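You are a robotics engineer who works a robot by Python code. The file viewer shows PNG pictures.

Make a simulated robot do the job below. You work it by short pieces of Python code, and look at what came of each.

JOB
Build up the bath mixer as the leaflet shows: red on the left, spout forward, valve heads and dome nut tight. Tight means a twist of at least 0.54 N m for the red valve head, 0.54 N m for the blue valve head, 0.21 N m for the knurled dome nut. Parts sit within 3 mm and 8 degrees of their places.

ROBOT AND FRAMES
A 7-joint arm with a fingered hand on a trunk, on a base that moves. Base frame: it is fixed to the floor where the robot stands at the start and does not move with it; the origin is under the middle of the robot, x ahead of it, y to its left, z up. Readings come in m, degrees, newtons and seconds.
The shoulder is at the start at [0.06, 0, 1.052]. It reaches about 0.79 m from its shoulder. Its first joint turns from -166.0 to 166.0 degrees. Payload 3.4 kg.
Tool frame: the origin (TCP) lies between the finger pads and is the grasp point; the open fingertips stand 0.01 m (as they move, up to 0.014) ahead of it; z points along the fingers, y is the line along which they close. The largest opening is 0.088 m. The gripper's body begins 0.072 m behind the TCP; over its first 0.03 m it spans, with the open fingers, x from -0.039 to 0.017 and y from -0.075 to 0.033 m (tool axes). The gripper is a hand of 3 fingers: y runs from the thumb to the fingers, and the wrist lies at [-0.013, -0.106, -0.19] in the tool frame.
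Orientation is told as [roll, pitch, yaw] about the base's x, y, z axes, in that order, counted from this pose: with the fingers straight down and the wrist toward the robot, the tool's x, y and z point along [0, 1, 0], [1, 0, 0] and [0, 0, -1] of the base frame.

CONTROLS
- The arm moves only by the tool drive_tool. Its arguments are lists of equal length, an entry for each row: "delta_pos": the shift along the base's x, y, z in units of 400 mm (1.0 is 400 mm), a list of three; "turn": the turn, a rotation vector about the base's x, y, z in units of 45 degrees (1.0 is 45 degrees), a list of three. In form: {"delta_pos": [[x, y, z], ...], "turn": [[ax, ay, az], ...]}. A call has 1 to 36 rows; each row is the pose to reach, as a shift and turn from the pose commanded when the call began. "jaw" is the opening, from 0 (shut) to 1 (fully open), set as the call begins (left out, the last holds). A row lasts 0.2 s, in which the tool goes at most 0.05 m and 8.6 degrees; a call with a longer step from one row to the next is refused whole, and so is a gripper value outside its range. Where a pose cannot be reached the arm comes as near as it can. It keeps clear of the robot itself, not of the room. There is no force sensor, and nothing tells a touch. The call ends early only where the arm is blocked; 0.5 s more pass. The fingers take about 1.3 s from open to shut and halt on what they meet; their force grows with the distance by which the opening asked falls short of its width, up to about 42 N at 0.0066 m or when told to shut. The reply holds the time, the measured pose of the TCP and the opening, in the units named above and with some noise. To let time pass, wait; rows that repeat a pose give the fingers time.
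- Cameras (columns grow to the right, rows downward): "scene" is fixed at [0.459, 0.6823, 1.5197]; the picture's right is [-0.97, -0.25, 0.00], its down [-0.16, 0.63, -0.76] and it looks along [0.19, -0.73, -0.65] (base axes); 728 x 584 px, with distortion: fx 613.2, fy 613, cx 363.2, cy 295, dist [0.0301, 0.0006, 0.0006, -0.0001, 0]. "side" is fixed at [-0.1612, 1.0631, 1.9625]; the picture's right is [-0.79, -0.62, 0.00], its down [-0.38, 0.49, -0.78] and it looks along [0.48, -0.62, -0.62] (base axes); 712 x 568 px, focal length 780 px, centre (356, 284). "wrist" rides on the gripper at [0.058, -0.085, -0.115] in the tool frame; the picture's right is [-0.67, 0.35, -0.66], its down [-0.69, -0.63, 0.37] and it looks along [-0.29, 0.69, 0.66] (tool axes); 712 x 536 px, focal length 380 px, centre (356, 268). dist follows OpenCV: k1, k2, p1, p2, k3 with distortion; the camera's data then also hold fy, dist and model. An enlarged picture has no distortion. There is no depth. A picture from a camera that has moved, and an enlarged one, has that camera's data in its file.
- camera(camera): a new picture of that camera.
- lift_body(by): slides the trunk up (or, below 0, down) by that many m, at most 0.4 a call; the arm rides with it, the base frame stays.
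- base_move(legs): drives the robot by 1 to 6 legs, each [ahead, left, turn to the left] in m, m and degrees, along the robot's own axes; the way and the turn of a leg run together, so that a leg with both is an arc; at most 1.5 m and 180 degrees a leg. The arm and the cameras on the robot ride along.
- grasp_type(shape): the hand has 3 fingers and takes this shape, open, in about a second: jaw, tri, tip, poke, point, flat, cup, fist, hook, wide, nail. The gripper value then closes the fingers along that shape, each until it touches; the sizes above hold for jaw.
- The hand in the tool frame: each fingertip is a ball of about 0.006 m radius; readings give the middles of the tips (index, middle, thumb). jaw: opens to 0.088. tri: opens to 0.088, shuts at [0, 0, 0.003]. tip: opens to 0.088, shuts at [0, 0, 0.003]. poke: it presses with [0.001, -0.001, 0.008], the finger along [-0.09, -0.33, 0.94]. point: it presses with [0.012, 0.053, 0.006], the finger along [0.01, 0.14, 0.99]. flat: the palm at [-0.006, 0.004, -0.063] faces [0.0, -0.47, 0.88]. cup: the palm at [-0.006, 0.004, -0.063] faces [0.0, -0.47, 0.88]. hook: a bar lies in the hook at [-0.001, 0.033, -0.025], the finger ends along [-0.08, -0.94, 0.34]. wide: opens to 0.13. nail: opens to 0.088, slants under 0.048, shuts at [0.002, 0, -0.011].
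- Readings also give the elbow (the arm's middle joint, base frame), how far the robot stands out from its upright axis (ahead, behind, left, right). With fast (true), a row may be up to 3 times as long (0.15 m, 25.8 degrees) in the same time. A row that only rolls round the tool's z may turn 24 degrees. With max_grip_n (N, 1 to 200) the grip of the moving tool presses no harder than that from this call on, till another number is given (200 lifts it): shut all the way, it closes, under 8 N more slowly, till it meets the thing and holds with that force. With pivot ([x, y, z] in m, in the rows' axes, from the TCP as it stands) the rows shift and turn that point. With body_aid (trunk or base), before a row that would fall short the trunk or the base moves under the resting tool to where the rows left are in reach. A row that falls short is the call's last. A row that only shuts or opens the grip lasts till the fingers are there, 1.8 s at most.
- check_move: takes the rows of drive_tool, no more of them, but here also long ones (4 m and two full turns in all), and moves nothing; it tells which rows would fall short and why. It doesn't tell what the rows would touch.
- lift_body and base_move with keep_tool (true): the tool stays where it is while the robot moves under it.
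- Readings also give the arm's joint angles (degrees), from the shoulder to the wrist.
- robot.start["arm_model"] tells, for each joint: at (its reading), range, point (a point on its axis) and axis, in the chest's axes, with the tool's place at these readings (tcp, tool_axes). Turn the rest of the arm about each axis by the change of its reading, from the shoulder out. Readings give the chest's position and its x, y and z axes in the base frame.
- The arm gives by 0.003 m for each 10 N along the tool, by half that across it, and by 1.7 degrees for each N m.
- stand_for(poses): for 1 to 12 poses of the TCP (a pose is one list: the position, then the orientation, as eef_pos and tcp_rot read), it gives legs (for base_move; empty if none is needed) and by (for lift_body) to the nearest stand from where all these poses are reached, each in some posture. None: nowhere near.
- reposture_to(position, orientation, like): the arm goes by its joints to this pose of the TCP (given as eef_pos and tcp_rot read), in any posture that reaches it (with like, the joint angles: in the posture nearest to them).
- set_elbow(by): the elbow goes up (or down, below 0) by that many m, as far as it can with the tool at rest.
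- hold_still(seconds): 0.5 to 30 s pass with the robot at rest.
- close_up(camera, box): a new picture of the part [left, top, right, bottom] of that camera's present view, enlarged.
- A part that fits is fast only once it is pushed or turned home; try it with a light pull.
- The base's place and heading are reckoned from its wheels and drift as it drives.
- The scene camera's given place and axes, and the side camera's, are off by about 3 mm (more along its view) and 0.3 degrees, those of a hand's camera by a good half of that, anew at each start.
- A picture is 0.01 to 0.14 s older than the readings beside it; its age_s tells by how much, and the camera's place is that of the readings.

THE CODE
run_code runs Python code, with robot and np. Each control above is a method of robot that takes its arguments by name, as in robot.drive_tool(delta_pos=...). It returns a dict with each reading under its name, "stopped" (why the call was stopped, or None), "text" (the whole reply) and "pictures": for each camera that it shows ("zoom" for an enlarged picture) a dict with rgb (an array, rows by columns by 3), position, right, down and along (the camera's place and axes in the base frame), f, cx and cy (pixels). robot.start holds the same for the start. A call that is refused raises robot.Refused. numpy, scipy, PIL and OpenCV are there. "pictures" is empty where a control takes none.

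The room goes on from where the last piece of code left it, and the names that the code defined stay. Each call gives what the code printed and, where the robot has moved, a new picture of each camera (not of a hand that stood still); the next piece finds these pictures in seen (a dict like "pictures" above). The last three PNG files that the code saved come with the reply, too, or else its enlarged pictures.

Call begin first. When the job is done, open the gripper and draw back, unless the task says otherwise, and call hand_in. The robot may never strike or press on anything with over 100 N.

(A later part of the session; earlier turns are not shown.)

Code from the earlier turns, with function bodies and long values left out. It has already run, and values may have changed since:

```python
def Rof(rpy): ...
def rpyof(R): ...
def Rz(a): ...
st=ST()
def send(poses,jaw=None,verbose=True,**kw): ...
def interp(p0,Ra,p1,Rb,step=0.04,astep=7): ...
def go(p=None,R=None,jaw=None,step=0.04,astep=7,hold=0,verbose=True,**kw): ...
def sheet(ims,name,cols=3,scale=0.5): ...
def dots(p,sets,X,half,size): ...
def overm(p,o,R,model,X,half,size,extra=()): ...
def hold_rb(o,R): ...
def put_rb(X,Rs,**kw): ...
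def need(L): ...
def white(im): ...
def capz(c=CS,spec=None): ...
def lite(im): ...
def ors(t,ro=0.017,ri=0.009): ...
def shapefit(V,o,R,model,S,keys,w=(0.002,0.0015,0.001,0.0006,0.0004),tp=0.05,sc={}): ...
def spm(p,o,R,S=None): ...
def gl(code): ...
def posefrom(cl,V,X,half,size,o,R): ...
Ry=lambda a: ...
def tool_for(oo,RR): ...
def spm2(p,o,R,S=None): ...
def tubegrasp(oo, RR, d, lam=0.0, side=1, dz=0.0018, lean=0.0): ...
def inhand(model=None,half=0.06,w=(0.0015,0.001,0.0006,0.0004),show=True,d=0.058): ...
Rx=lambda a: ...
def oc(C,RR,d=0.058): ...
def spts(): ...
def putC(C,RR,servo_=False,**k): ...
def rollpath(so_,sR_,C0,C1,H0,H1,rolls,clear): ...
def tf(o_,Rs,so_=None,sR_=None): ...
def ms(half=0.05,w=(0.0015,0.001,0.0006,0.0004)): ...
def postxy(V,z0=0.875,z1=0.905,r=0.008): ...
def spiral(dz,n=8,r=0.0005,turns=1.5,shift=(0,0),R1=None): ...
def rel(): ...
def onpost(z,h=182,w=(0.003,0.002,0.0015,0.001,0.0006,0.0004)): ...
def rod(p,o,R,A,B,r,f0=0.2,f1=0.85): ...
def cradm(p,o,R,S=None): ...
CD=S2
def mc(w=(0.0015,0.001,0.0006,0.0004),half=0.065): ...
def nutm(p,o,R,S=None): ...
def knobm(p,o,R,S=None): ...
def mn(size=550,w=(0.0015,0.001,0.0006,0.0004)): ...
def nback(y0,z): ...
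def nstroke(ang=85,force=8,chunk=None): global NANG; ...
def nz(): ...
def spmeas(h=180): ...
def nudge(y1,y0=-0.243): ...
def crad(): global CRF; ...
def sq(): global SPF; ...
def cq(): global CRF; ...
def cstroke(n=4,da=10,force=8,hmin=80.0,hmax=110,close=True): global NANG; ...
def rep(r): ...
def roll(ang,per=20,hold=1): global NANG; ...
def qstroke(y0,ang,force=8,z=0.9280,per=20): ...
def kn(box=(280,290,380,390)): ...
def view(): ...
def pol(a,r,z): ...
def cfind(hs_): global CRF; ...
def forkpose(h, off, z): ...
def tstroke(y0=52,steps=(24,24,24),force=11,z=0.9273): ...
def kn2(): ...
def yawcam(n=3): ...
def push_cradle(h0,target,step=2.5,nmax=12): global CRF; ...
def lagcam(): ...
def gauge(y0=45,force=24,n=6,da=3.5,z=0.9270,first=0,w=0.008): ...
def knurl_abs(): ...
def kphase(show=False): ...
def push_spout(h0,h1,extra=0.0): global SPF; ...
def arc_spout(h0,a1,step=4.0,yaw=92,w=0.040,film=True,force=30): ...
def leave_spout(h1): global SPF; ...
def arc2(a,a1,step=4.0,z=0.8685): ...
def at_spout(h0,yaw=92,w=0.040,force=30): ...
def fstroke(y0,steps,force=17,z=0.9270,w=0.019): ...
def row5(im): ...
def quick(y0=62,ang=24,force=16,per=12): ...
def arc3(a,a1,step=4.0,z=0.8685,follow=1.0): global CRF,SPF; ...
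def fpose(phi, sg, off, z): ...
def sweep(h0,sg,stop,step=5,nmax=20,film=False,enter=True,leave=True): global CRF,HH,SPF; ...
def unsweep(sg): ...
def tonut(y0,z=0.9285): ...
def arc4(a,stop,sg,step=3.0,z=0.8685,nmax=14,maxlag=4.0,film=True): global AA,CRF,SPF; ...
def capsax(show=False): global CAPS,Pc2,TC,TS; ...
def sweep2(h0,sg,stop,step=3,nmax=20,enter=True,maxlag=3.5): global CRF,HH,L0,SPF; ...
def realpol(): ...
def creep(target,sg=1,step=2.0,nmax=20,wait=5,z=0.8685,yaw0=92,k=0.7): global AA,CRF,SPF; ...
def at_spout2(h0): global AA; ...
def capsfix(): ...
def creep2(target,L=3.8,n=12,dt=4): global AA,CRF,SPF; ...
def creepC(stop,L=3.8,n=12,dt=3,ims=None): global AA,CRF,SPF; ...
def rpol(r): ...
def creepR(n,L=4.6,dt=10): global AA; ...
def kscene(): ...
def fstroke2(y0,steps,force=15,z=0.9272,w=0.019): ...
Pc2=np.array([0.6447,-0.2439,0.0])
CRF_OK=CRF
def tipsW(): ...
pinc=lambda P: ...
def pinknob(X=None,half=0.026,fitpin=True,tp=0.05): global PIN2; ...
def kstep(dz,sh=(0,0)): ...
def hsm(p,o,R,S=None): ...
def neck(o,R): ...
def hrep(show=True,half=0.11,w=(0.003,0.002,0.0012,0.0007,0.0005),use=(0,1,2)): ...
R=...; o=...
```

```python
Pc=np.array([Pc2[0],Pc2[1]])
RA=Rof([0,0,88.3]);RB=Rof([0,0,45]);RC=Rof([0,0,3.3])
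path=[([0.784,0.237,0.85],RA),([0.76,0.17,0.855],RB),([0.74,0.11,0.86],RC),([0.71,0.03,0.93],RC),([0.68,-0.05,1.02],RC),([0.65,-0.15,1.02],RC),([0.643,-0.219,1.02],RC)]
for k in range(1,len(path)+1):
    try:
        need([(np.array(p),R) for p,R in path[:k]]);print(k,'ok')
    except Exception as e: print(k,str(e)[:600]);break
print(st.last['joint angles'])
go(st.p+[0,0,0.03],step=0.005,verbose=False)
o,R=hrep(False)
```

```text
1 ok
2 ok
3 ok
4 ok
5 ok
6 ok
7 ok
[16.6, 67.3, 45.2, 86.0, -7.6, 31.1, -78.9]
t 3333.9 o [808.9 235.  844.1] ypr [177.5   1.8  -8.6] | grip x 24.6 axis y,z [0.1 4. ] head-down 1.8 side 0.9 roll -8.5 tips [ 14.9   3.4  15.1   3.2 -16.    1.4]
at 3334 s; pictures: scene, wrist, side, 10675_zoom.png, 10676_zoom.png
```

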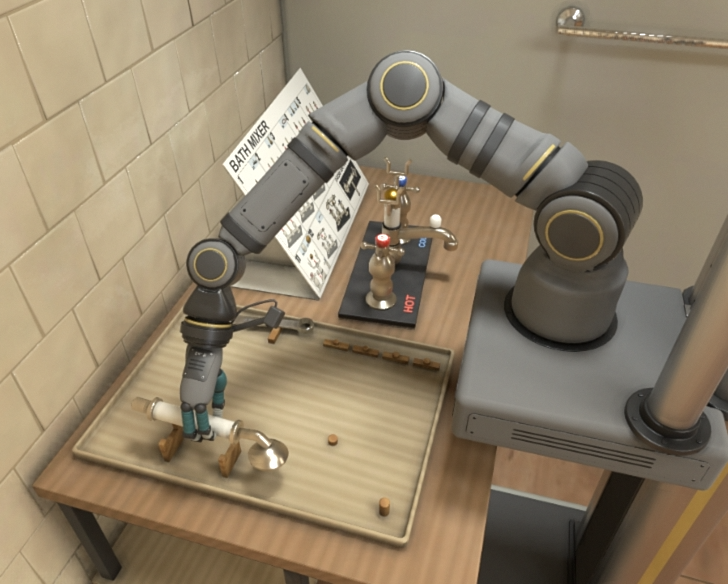

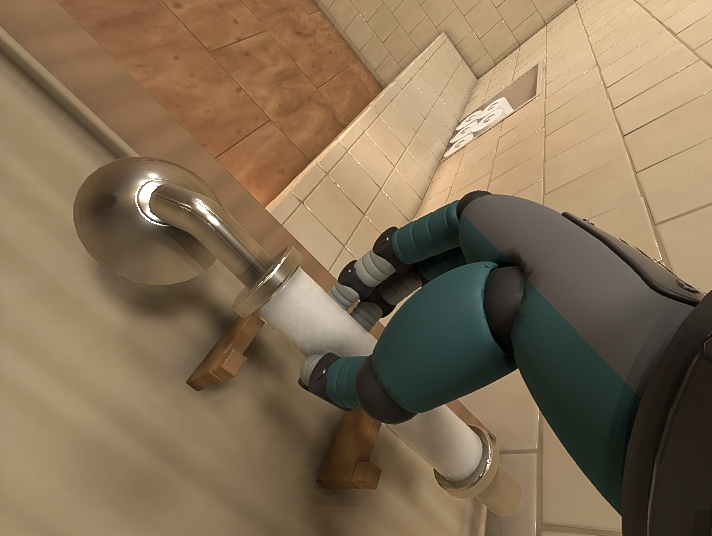

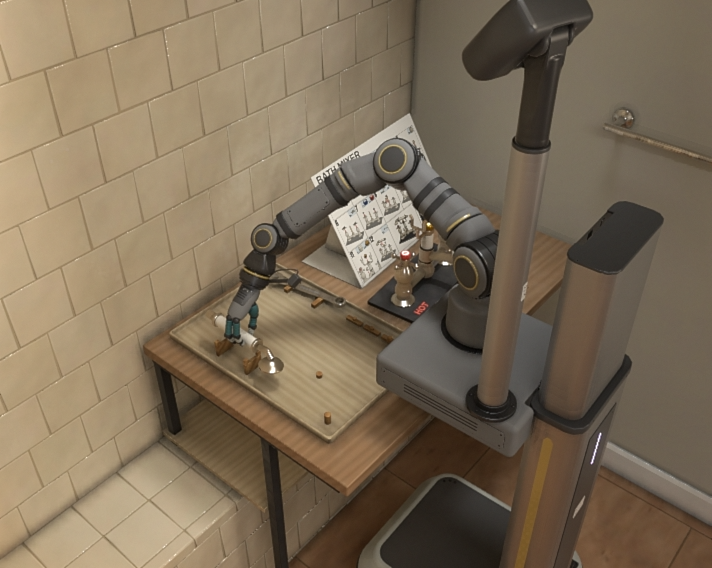

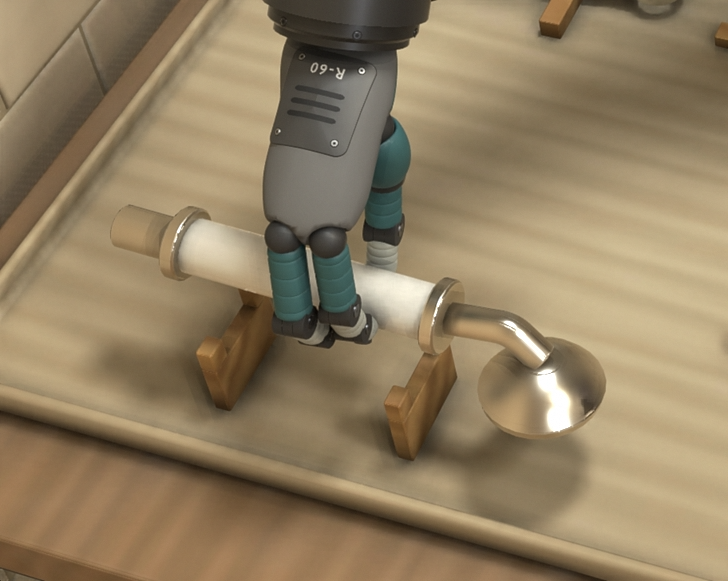

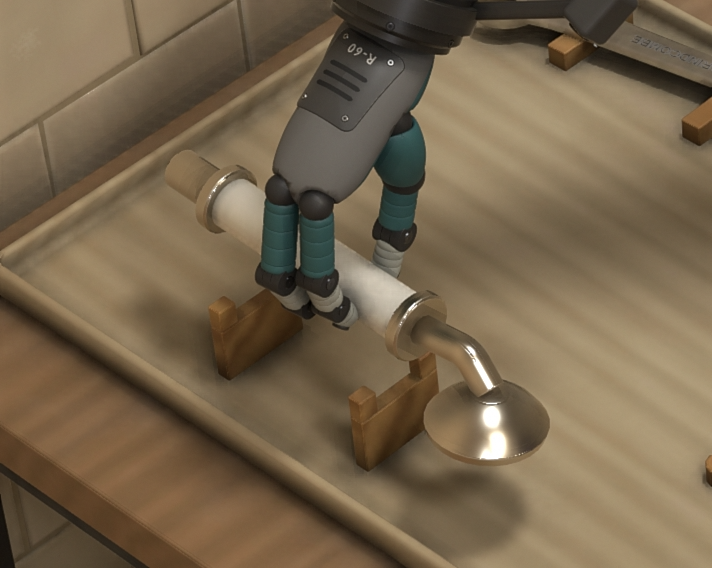

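```python
for p,R in path[:3]:
    r=go(p,R,step=0.008,astep=3.5,verbose=False)
    assert not r['stopped']
go(hold=2,verbose=False)
o,R=hrep(True)
```

```text
t 3341.2 o [740.2  84.2 857.5] ypr [94.1  2.7 -8.7] | grip x 25.3 axis y,z [-0.4  3.4] head-down 2.8 side -1.1 roll -8.8 tips [ 14.8   4.   15.1   3.2 -17.    1.6]
at 3341 s; pictures: scene, wrist, side, look.png
```

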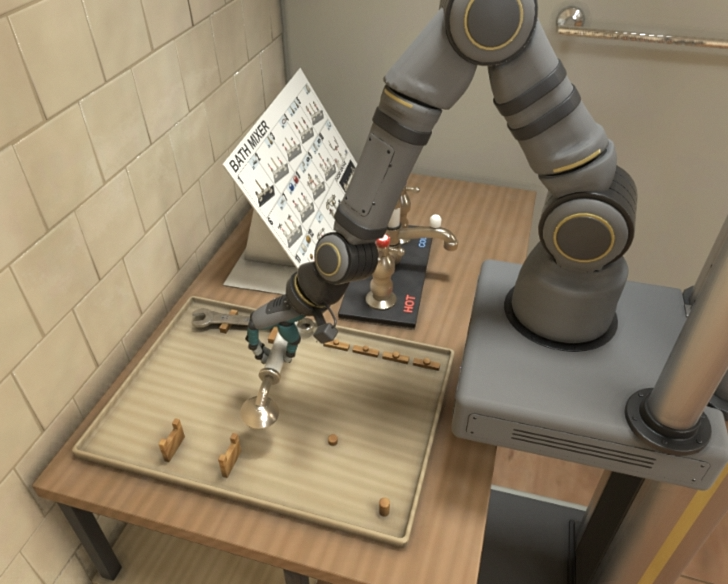

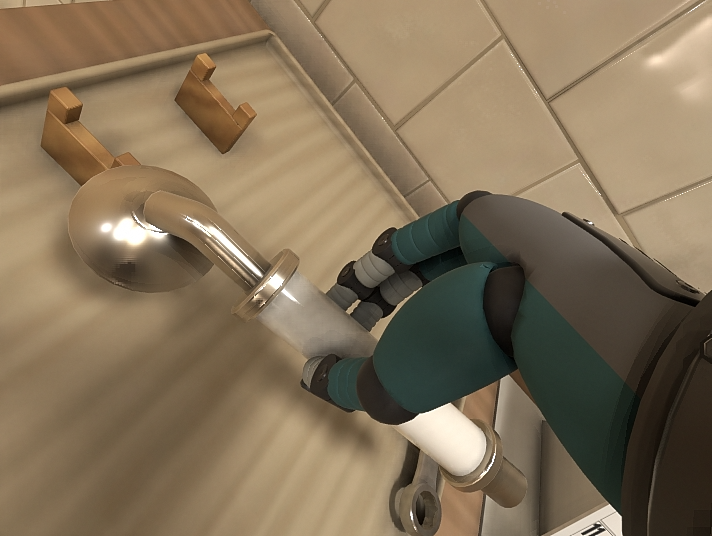

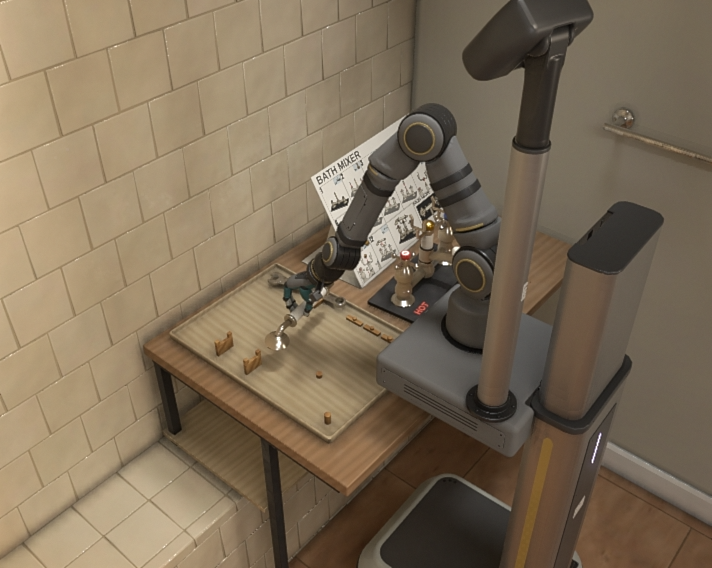

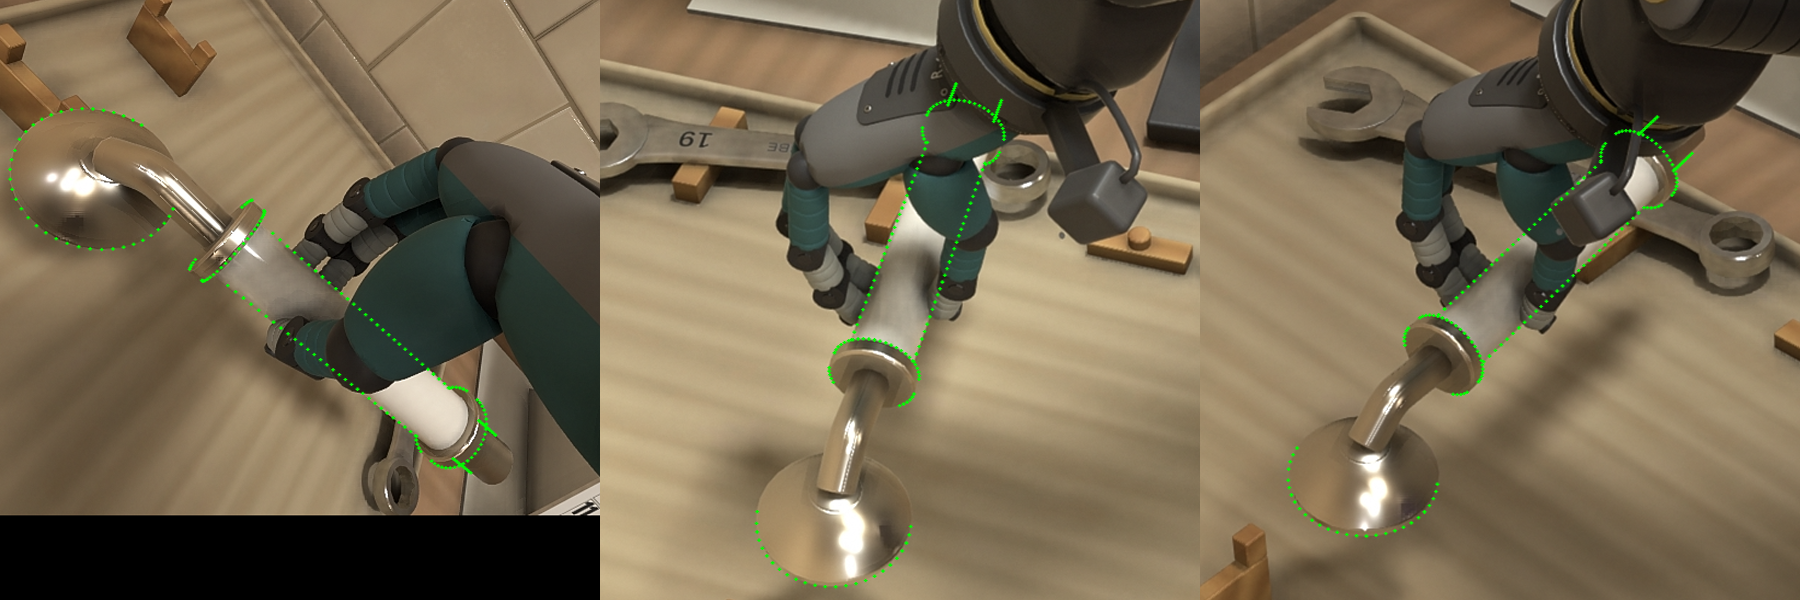

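```python
def sRof(hd,side,roll):
    # handset axes in the tool frame
    ex=np.array([1,np.sin(np.radians(side)),np.sin(np.radians(hd))]);ex/=np.linalg.norm(ex)
    a=np.array([0,np.sin(np.radians(roll)),-np.cos(np.radians(roll))]);a-=ex*(a@ex);a/=np.linalg.norm(a)
    return np.stack([ex,np.cross(a,ex),a],1)
print(np.round(st.sR,3));print(np.round(sRof(2.8,-1.1,-8.8),3))
RH=Rz(93.3)@sRof(2.5,-0.2,-8.8).T
print(rpyof(RH))
path2=[([0.74,0.11,0.86],RH),([0.71,0.03,0.93],RH),([0.68,-0.05,1.02],RH),([0.65,-0.15,1.02],RH),([0.643,-0.219,1.02],RH),([0.643,-0.219,0.965],RH)]
need([(np.array(p),R) for p,R in path2])
go(path2[0][0],RH,astep=2,hold=2,verbose=False)
o,R=hrep(True)
```

```text
[[ 0.999 -0.026  0.045]
 [-0.019 -0.988 -0.153]
 [ 0.049  0.152 -0.987]]
[[ 0.999 -0.026  0.045]
 [-0.019 -0.988 -0.154]
 [ 0.049  0.153 -0.987]]
[2.4666 8.8166 3.0978]
t 3343.5 o [740.4  83.8 854.3] ypr [91.7  0.1 -0.3] | grip x 25.5 axis y,z [2.  5.6] head-down 2.1 side 1.4 roll -9.2 tips [ 14.6   4.1  15.1   3.2 -16.2   0.9]
at 3343 s; pictures: scene, wrist, side, look.png
```

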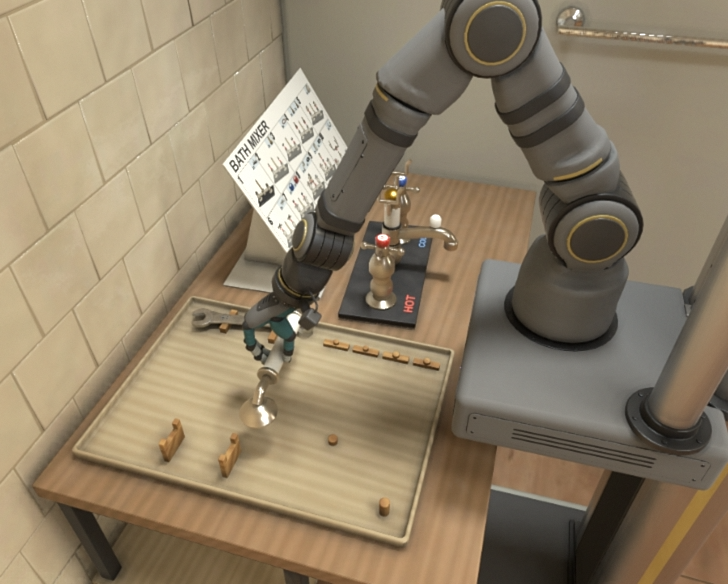

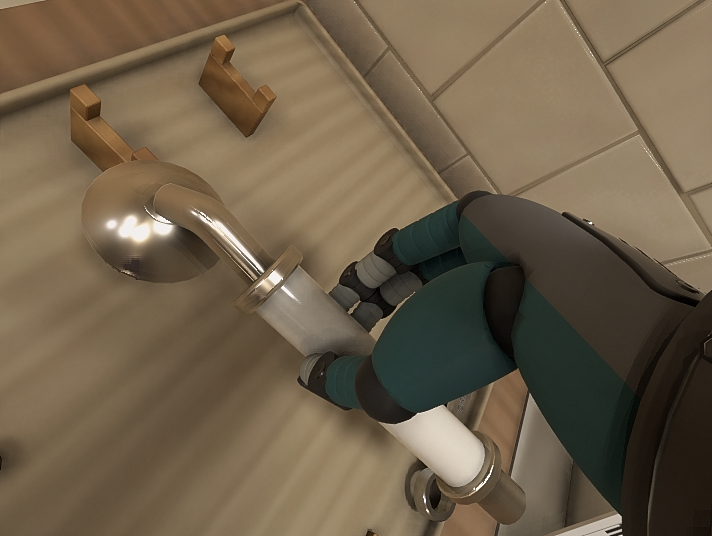

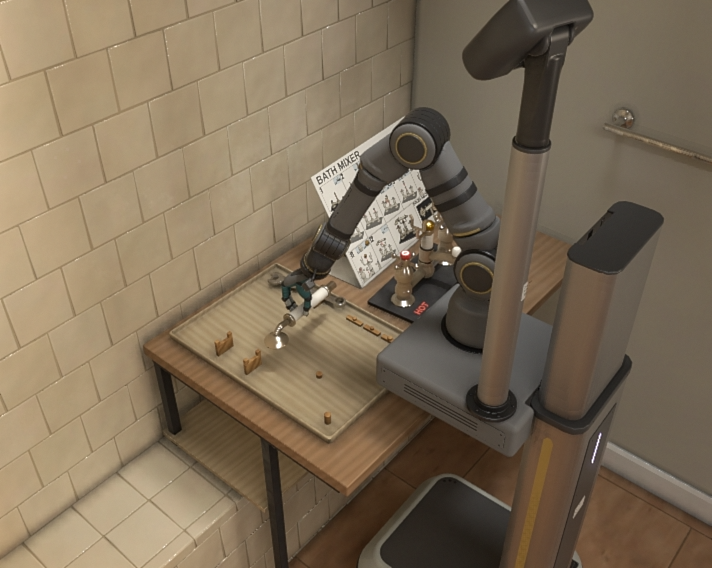

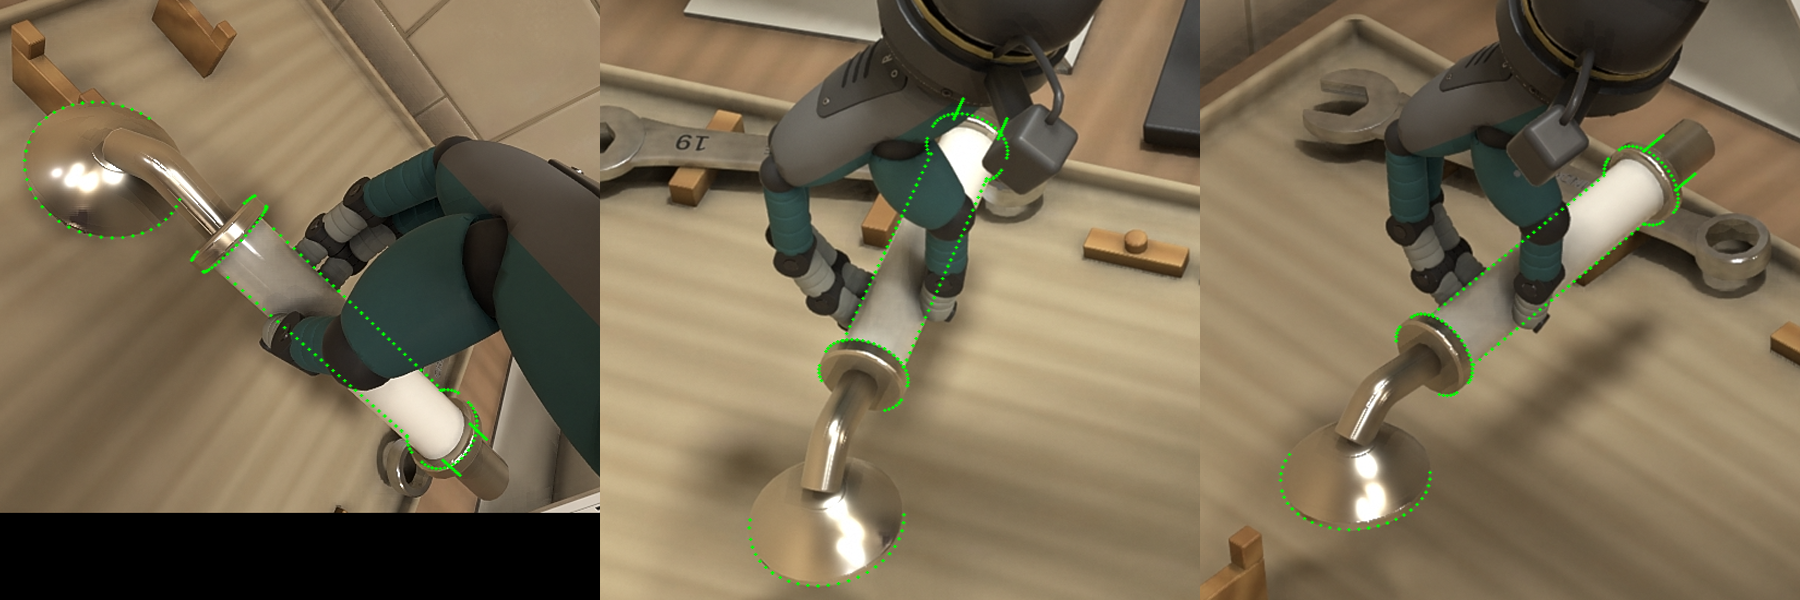

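```python
ims=[]
for k in range(5):
    go(hold=k%3,verbose=False)
    hold_rb(st.mp+st.mR@np.array([-0.025,0,0.0035]),st.mR@sRof(2.0,0,-8.8))
    o,R=hrep(False)
    ims.append(overm(st.V[0],o,R,hsm,o+0.025*R[:,0],0.11,600))
sheet(ims,'look',3,1)
```

```text
t 3343.7 o [738.1  84.6 857. ] ypr [90.4  1.7 -0.2] | grip x 24.6 axis y,z [-0.1  3.7] head-down 3.4 side 2.9 roll -9.1 tips [ 14.6   4.1  15.1   3.2 -16.2   0.9]
t 3344.2 o [738.9  84.1 857. ] ypr [92.   1.5 -0.2] | grip x 25.1 axis y,z [0.  3.8] head-down 3.5 side 1.2 roll -9.1 tips [ 14.6   4.1  15.1   3.2 -16.    2. ]
t 3344.9 o [739.  84. 857.] ypr [92.1  1.5 -0.1] | grip x 25.2 axis y,z [0.1 3.7] head-down 3.5 side 1.1 roll -9.0 tips [ 14.6   4.1  15.1   3.2 -16.    2. ]
t 3345.2 o [739.  84. 857.] ypr [92.1  1.5 -0.1] | grip x 25.2 axis y,z [0.  3.8] head-down 3.5 side 1.1 roll -9.0 tips [ 14.6   4.1  15.1   3.2 -16.    2. ]
t 3345.7 o [739.  84. 857.] ypr [92.1  1.5 -0.1] | grip x 25.2 axis y,z [0.  3.7] head-down 3.5 side 1.1 roll -9.0 tips [ 14.6   4.1  15.1   3.2 -16.    2. ]
at 3346 s; pictures: scene, wrist, side, look.png
```

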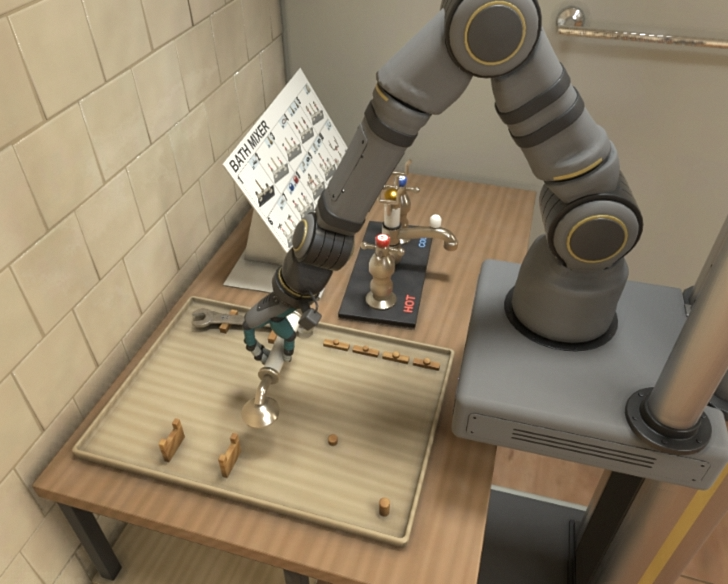

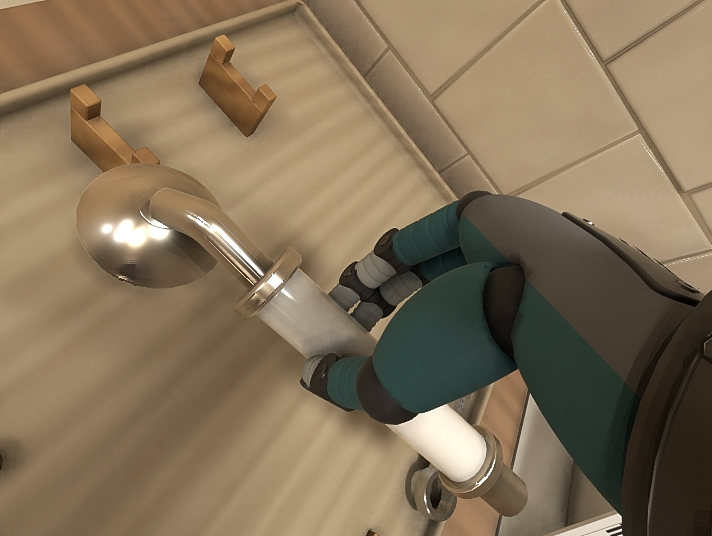

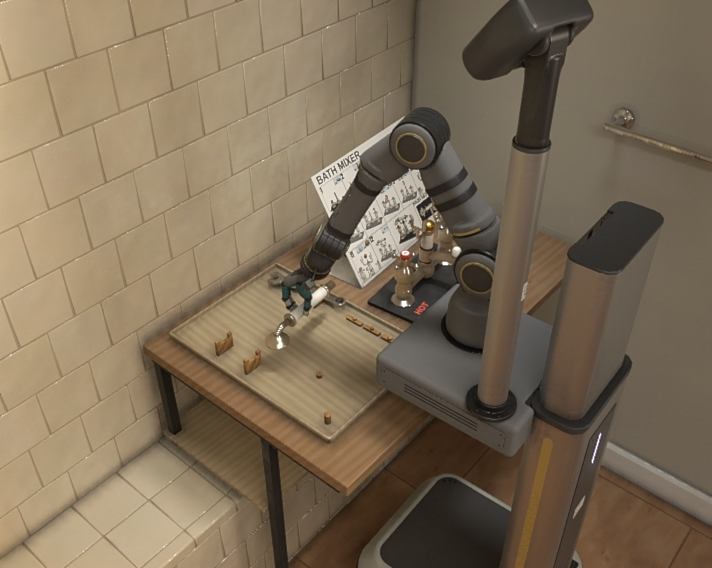

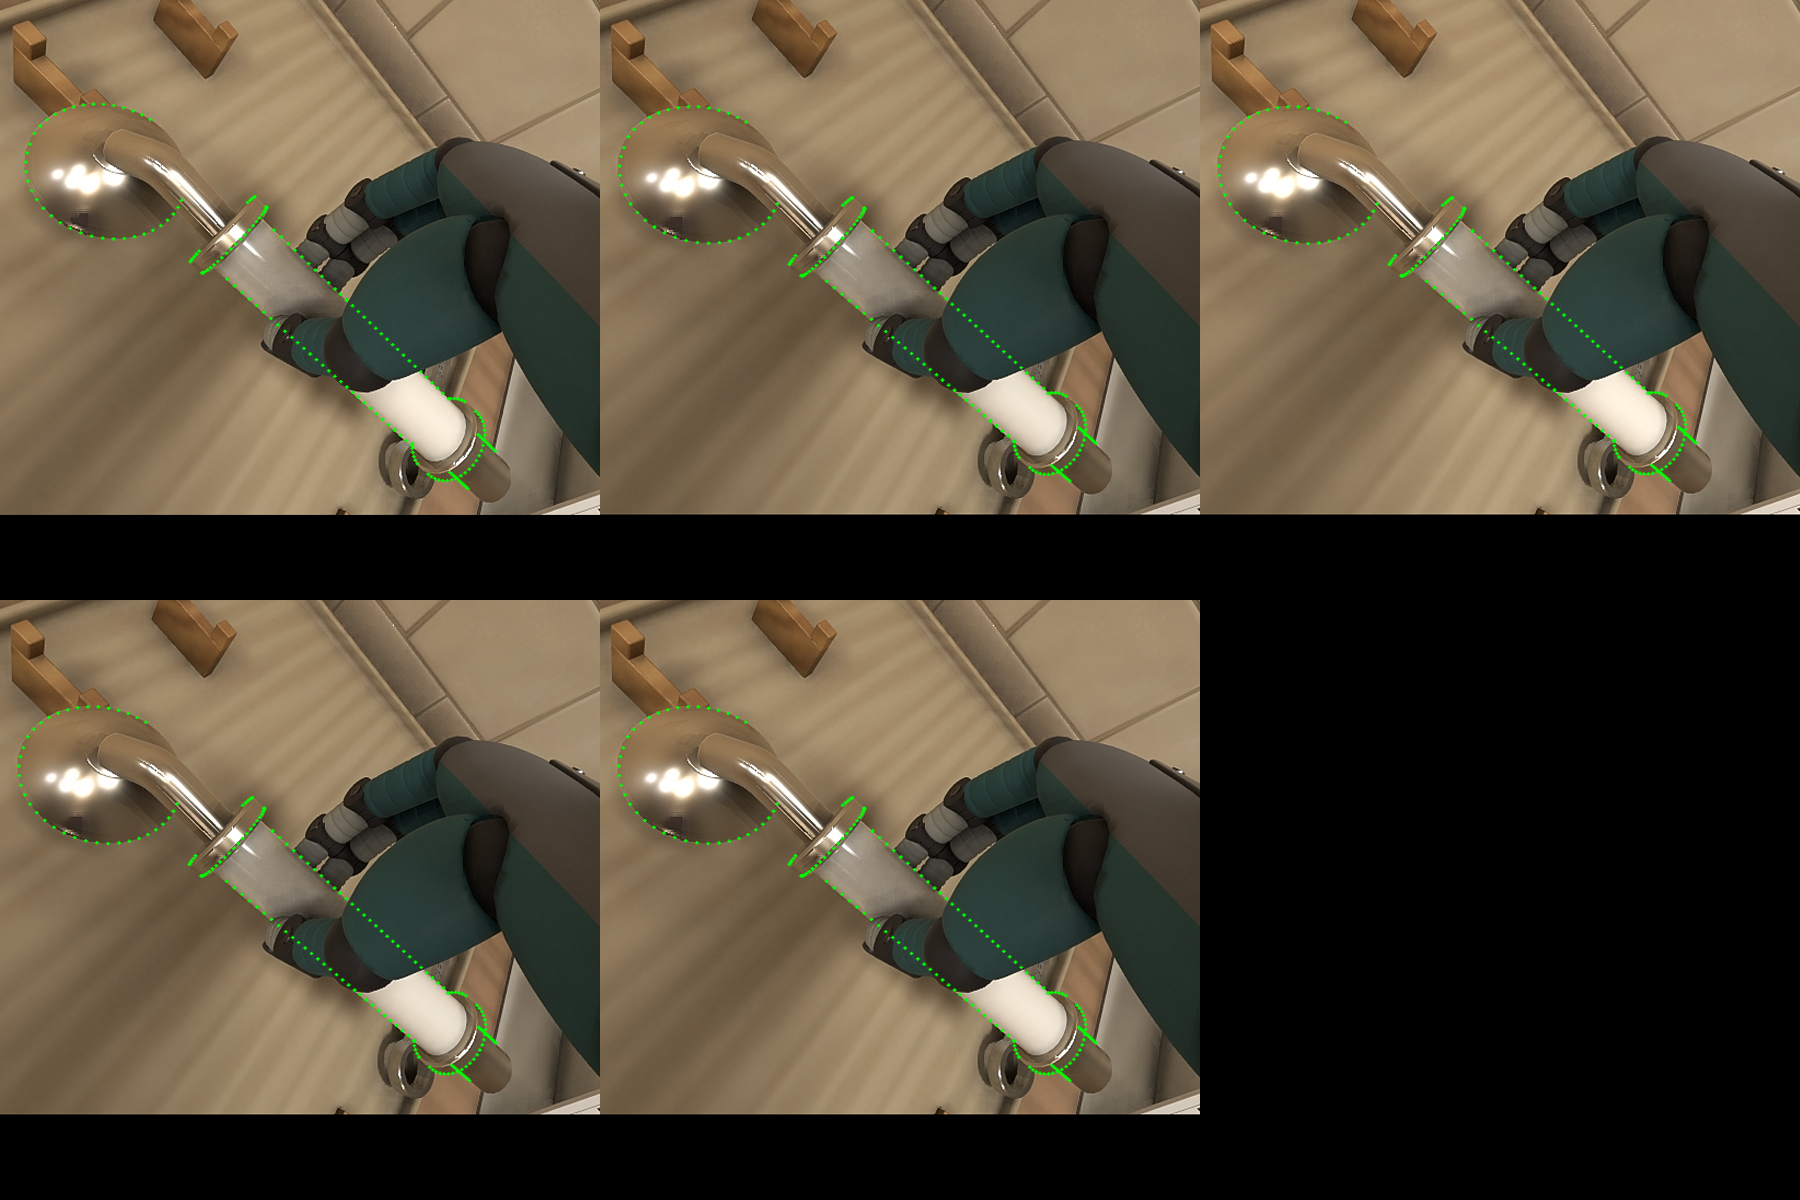

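```python
RH=Rz(93.3)@sRof(3.5,1.1,-9.0).T
P=[];p0,Rr=st.p.copy(),st.R.copy()
for p in ([0.71,0.03,0.93],[0.68,-0.05,1.02]):
    P+=interp(p0,Rr,np.array(p),RH,0.010,2);p0,Rr=np.array(p),RH
print(len(P))
r=send(P+[P[-1]],None,False);assert not r['stopped']
def hrep2(show=False):
    a=hrep(False);return hrep(show)
o,R=hrep(False)
hd=np.degrees(np.arcsin(st.sR[2,0]))
if hd<8 and abs(st.so[2]+st.sR[2,0]*0.025-0.0037)<0.0015:
    P=[];p0,Rr=st.p.copy(),st.R.copy()
    for p in ([0.655,-0.14,1.02],[0.6433,-0.219,1.02]):
        P+=interp(p0,Rr,np.array(p),RH,0.010,2);p0,Rr=np.array(p),RH
    r=send(P+[P[-1]],None,False);assert not r['stopped']
    o,R=hrep(True)
```

```text
25
t 3351.8 o [ 680.7  -76.  1016.2] ypr [94.2  1.2  0.5] | grip x 25.1 axis y,z [0.2 3.8] head-down 4.8 side 0.4 roll -8.7 tips [ 15.    3.   15.1   3.2 -15.9   1.5]
t 3355.9 o [ 644.4 -245.1 1016.8] ypr [95.5  0.8 -0.8] | grip x 24.8 axis y,z [-0.5  3.9] head-down 4.8 side -1.0 roll -10.0 tips [ 15.2   2.6  15.1   3.2 -15.9   1.5]
at 3356 s; pictures: scene, wrist, side, look.png
```

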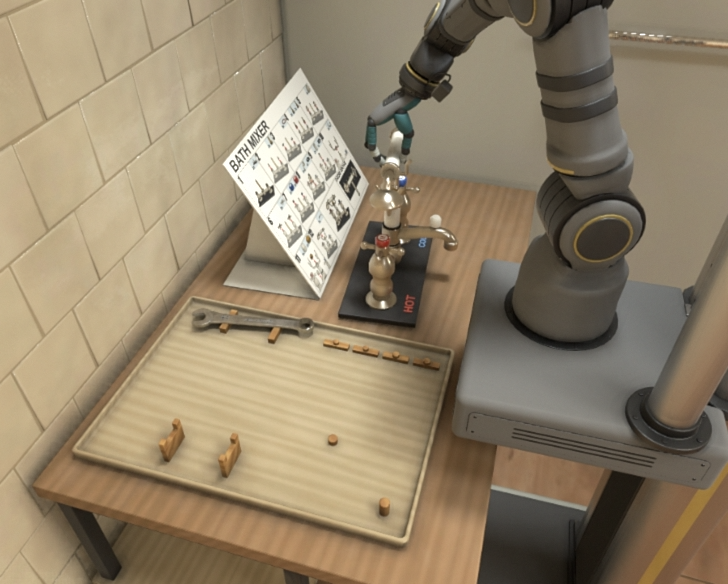

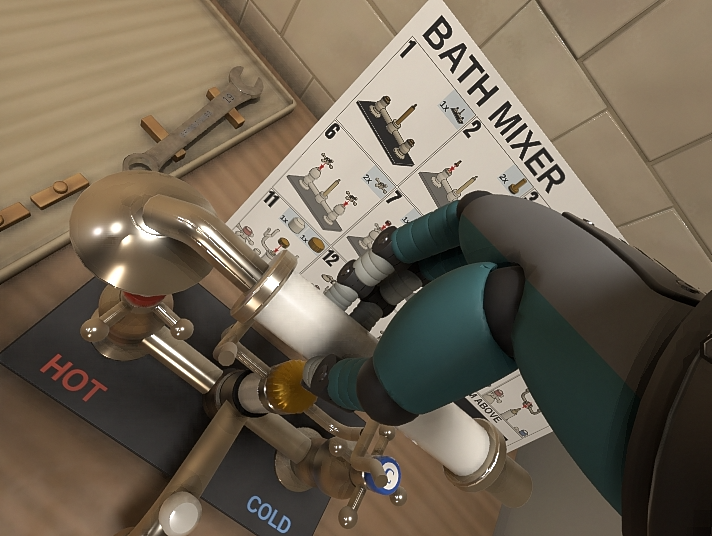

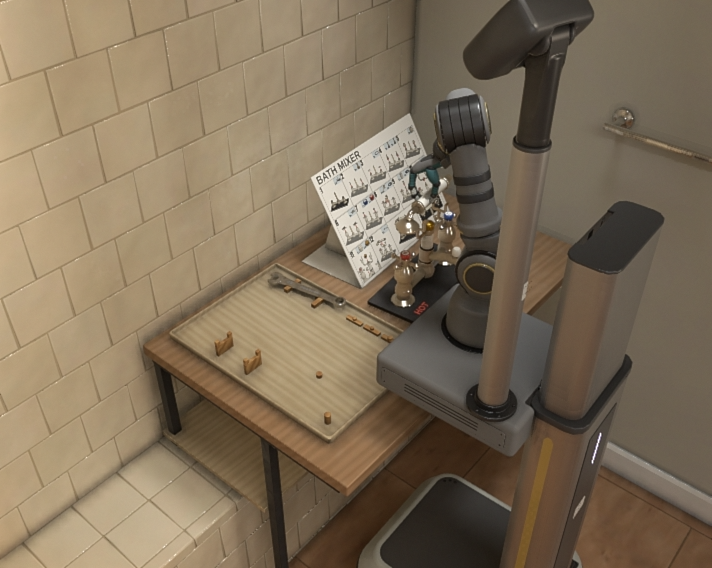

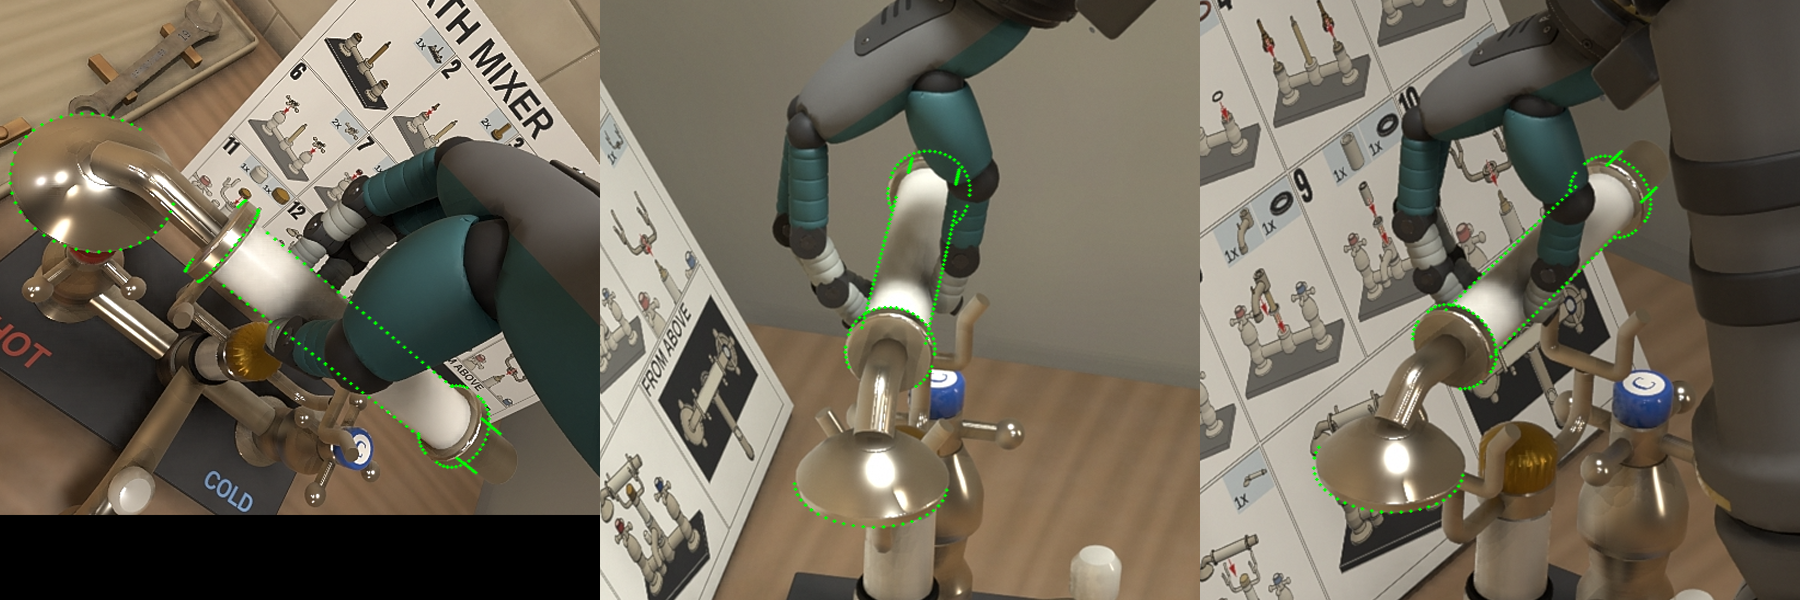

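```python
def crpts(o=CRF_OK[0],R=CRF_OK[1]):
    P=[]
    for sx in (-1,1):
        for sy in (-1,1):
            K=np.array([[0,0,CD['zb']],[0,CD['yb'],CD['zb']],[0,CD['yk'],CD['zk']],[0,CD['yt'],CD['zt']]])*[1,sy,1]+[sx*CD['L'],0,0]
            for a,b in zip(K[:-1],K[1:]): P+=[a+(b-a)*t for t in np.linspace(0,1,8)]
    return o+np.array(P)*1e-3@R.T
X=np.array([0.6447,-0.2439,0.975])
sheet([dots(p,[crpts()],X,0.075,600) for p in st.V],'look',3,1)
```

```text
at 3356 s; pictures: look.png
```

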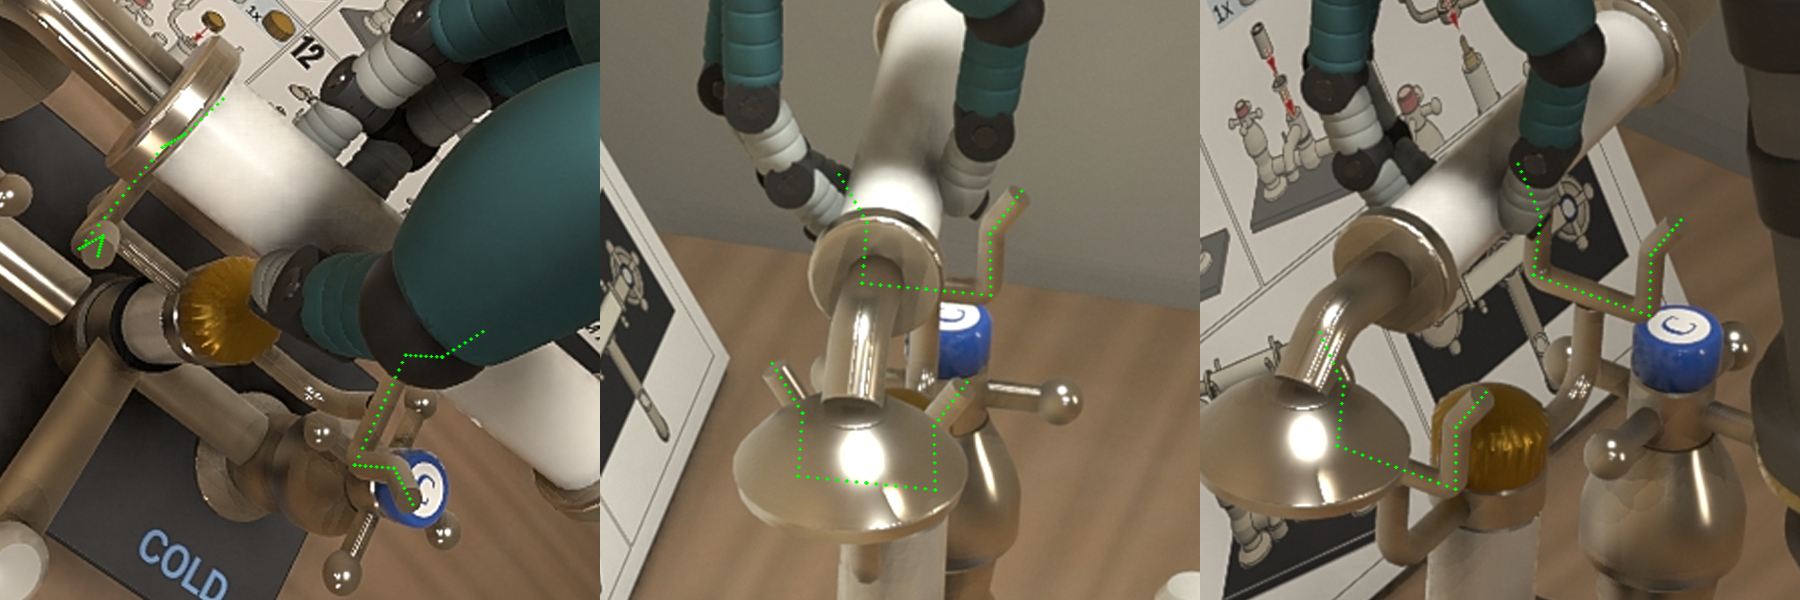

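```python
XT=np.array([0.6447,-0.2441,0.9663])
def forks(o,R):
    # offsets of the handle from each fork's seat: across, up ; and along
    e=Rz(93.4)[:,0];n=Rz(93.4)[:,1]
    out=[]
    for s in (1,-1):
        Q=o+R[:,0]*0.0484*s-(XT+e*0.0484*s);out+=[Q@n*1e3,Q[2]*1e3]
    print('   head fork across %.1f up %.1f | tail fork across %.1f up %.1f | along %.1f'%(*out,(o-XT)@e*1e3))
hold_rb(st.mp+st.mR@(sRof(4.8,-0.3,-9.3)@[-0.025,0,0]+[0,-0.0002,0.0038]),st.mR@sRof(4.8,-0.3,-9.3))
put_rb(XT+[0,0,0.030],Rz(93.4),n=2,step=0.005)
for k in range(2):
    o,R=hrep(k==1);forks(o,R)
    if k==0: go(hold=1,verbose=False)
```

```text
servo 1 [ 643.7 -219.3  999.1] [4.73 9.3  2.91] open 0.0179 q [-12.6, 18.8, -68.8, 119.1, 55.5, 55.2, -88.6]
t 3357.7 o [ 643.9 -244.1  995.4] ypr [92.9  0.4 -0.3] | grip x 25.0 axis y,z [-0.4  3.9] head-down 5.1 side 0.1 roll -9.6 tips [ 15.4   4.3  15.1   3.2 -16.3   1.6]
   head fork across 0.4 up 28.8 | tail fork across 1.3 up 29.4 | along 0.1
t 3358.2 o [ 644.1 -243.7  995.4] ypr [92.8  0.5 -0.5] | grip x 24.8 axis y,z [-0.4  4. ] head-down 5.3 side 0.2 roll -9.9 tips [ 15.4   4.3  15.1   3.2 -16.3   1.6]
   head fork across 0.0 up 28.7 | tail fork across 1.1 up 29.5 | along 0.4
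at 3358 s; pictures: scene, wrist, side, look.png
```

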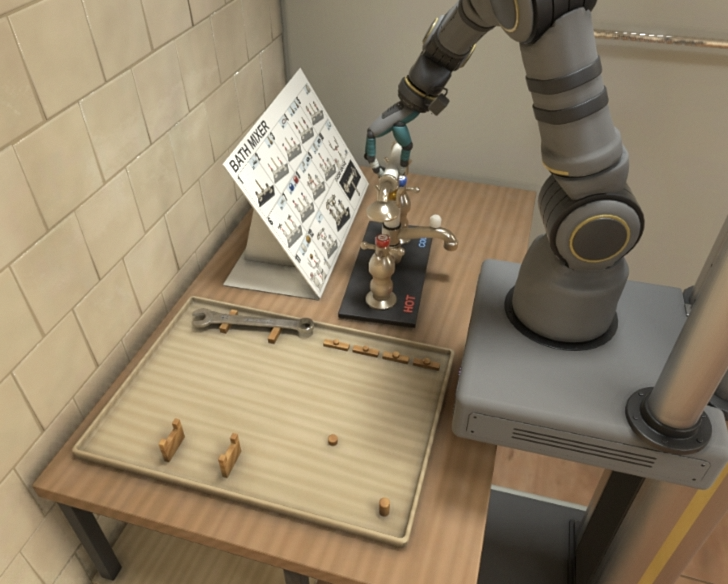

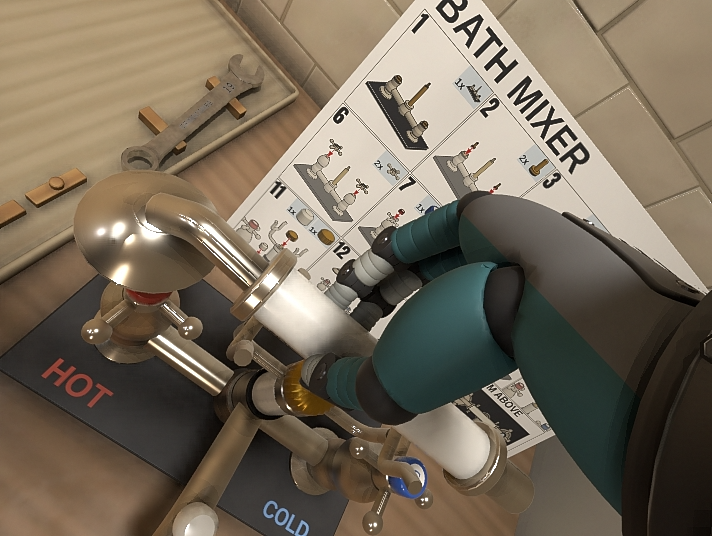

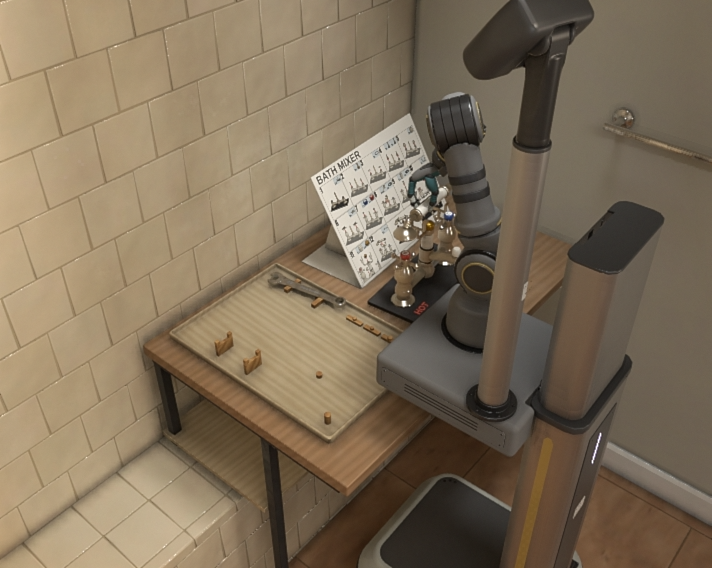

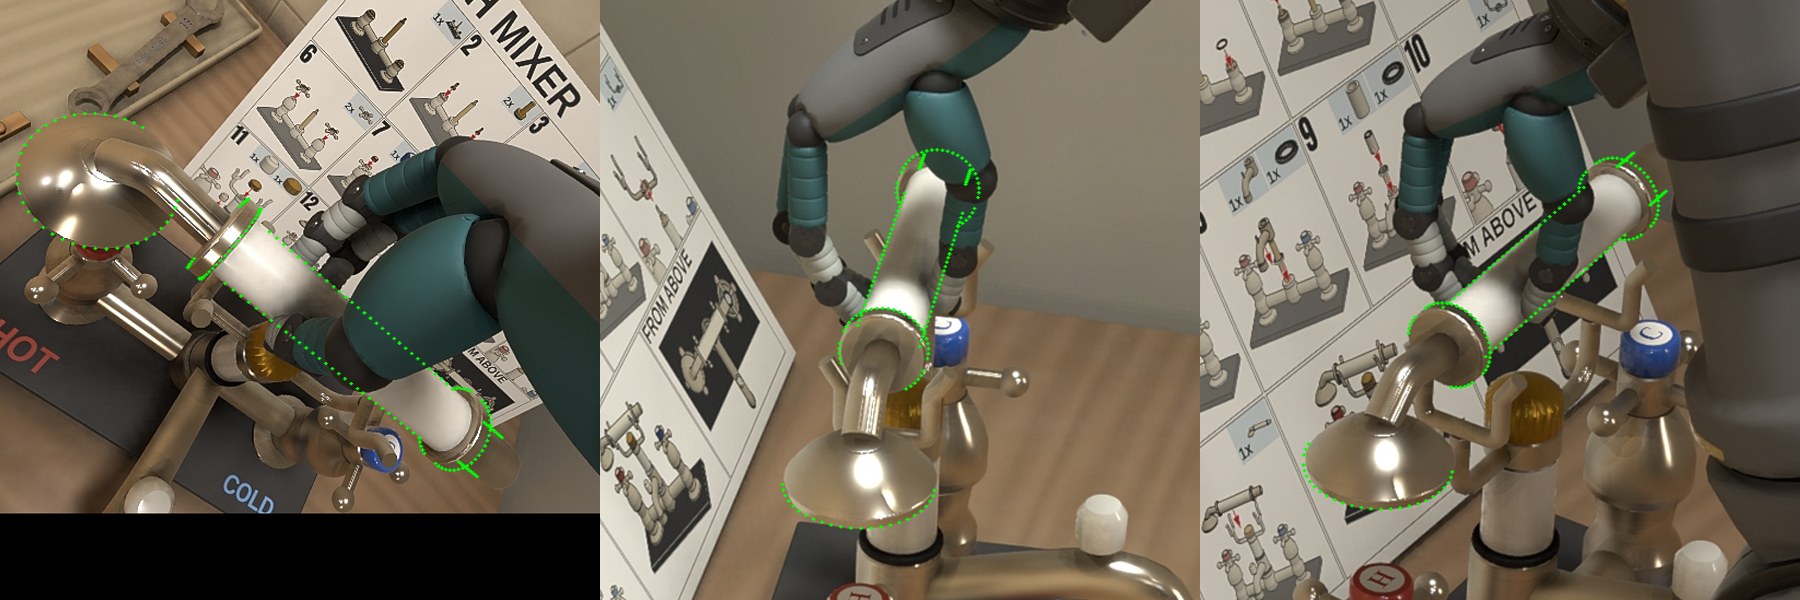

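```python
put_rb(XT+[0,0,0.012],Rz(93.4),n=2,step=0.004)
o,R=hrep(True);forks(o,R)
```

```text
servo 1 [ 644.4 -220.3  982.4] [5.16 9.84 4.08] open 0.0181 q [-8.6, 22.1, -65.2, 119.1, 58.8, 55.5, -92.2]
t 3360.2 o [ 646.  -244.9  976.3] ypr [92.4 -0.8  0.6] | grip x 25.2 axis y,z [1.5 5.7] head-down 4.1 side 1.5 roll -9.3 tips [ 15.    2.6  15.1   3.2 -16.    1.5]
   head fork across -2.1 up 10.7 | tail fork across -0.3 up 9.3 | along -0.9
at 3360 s; pictures: scene, wrist, side, look.png
```

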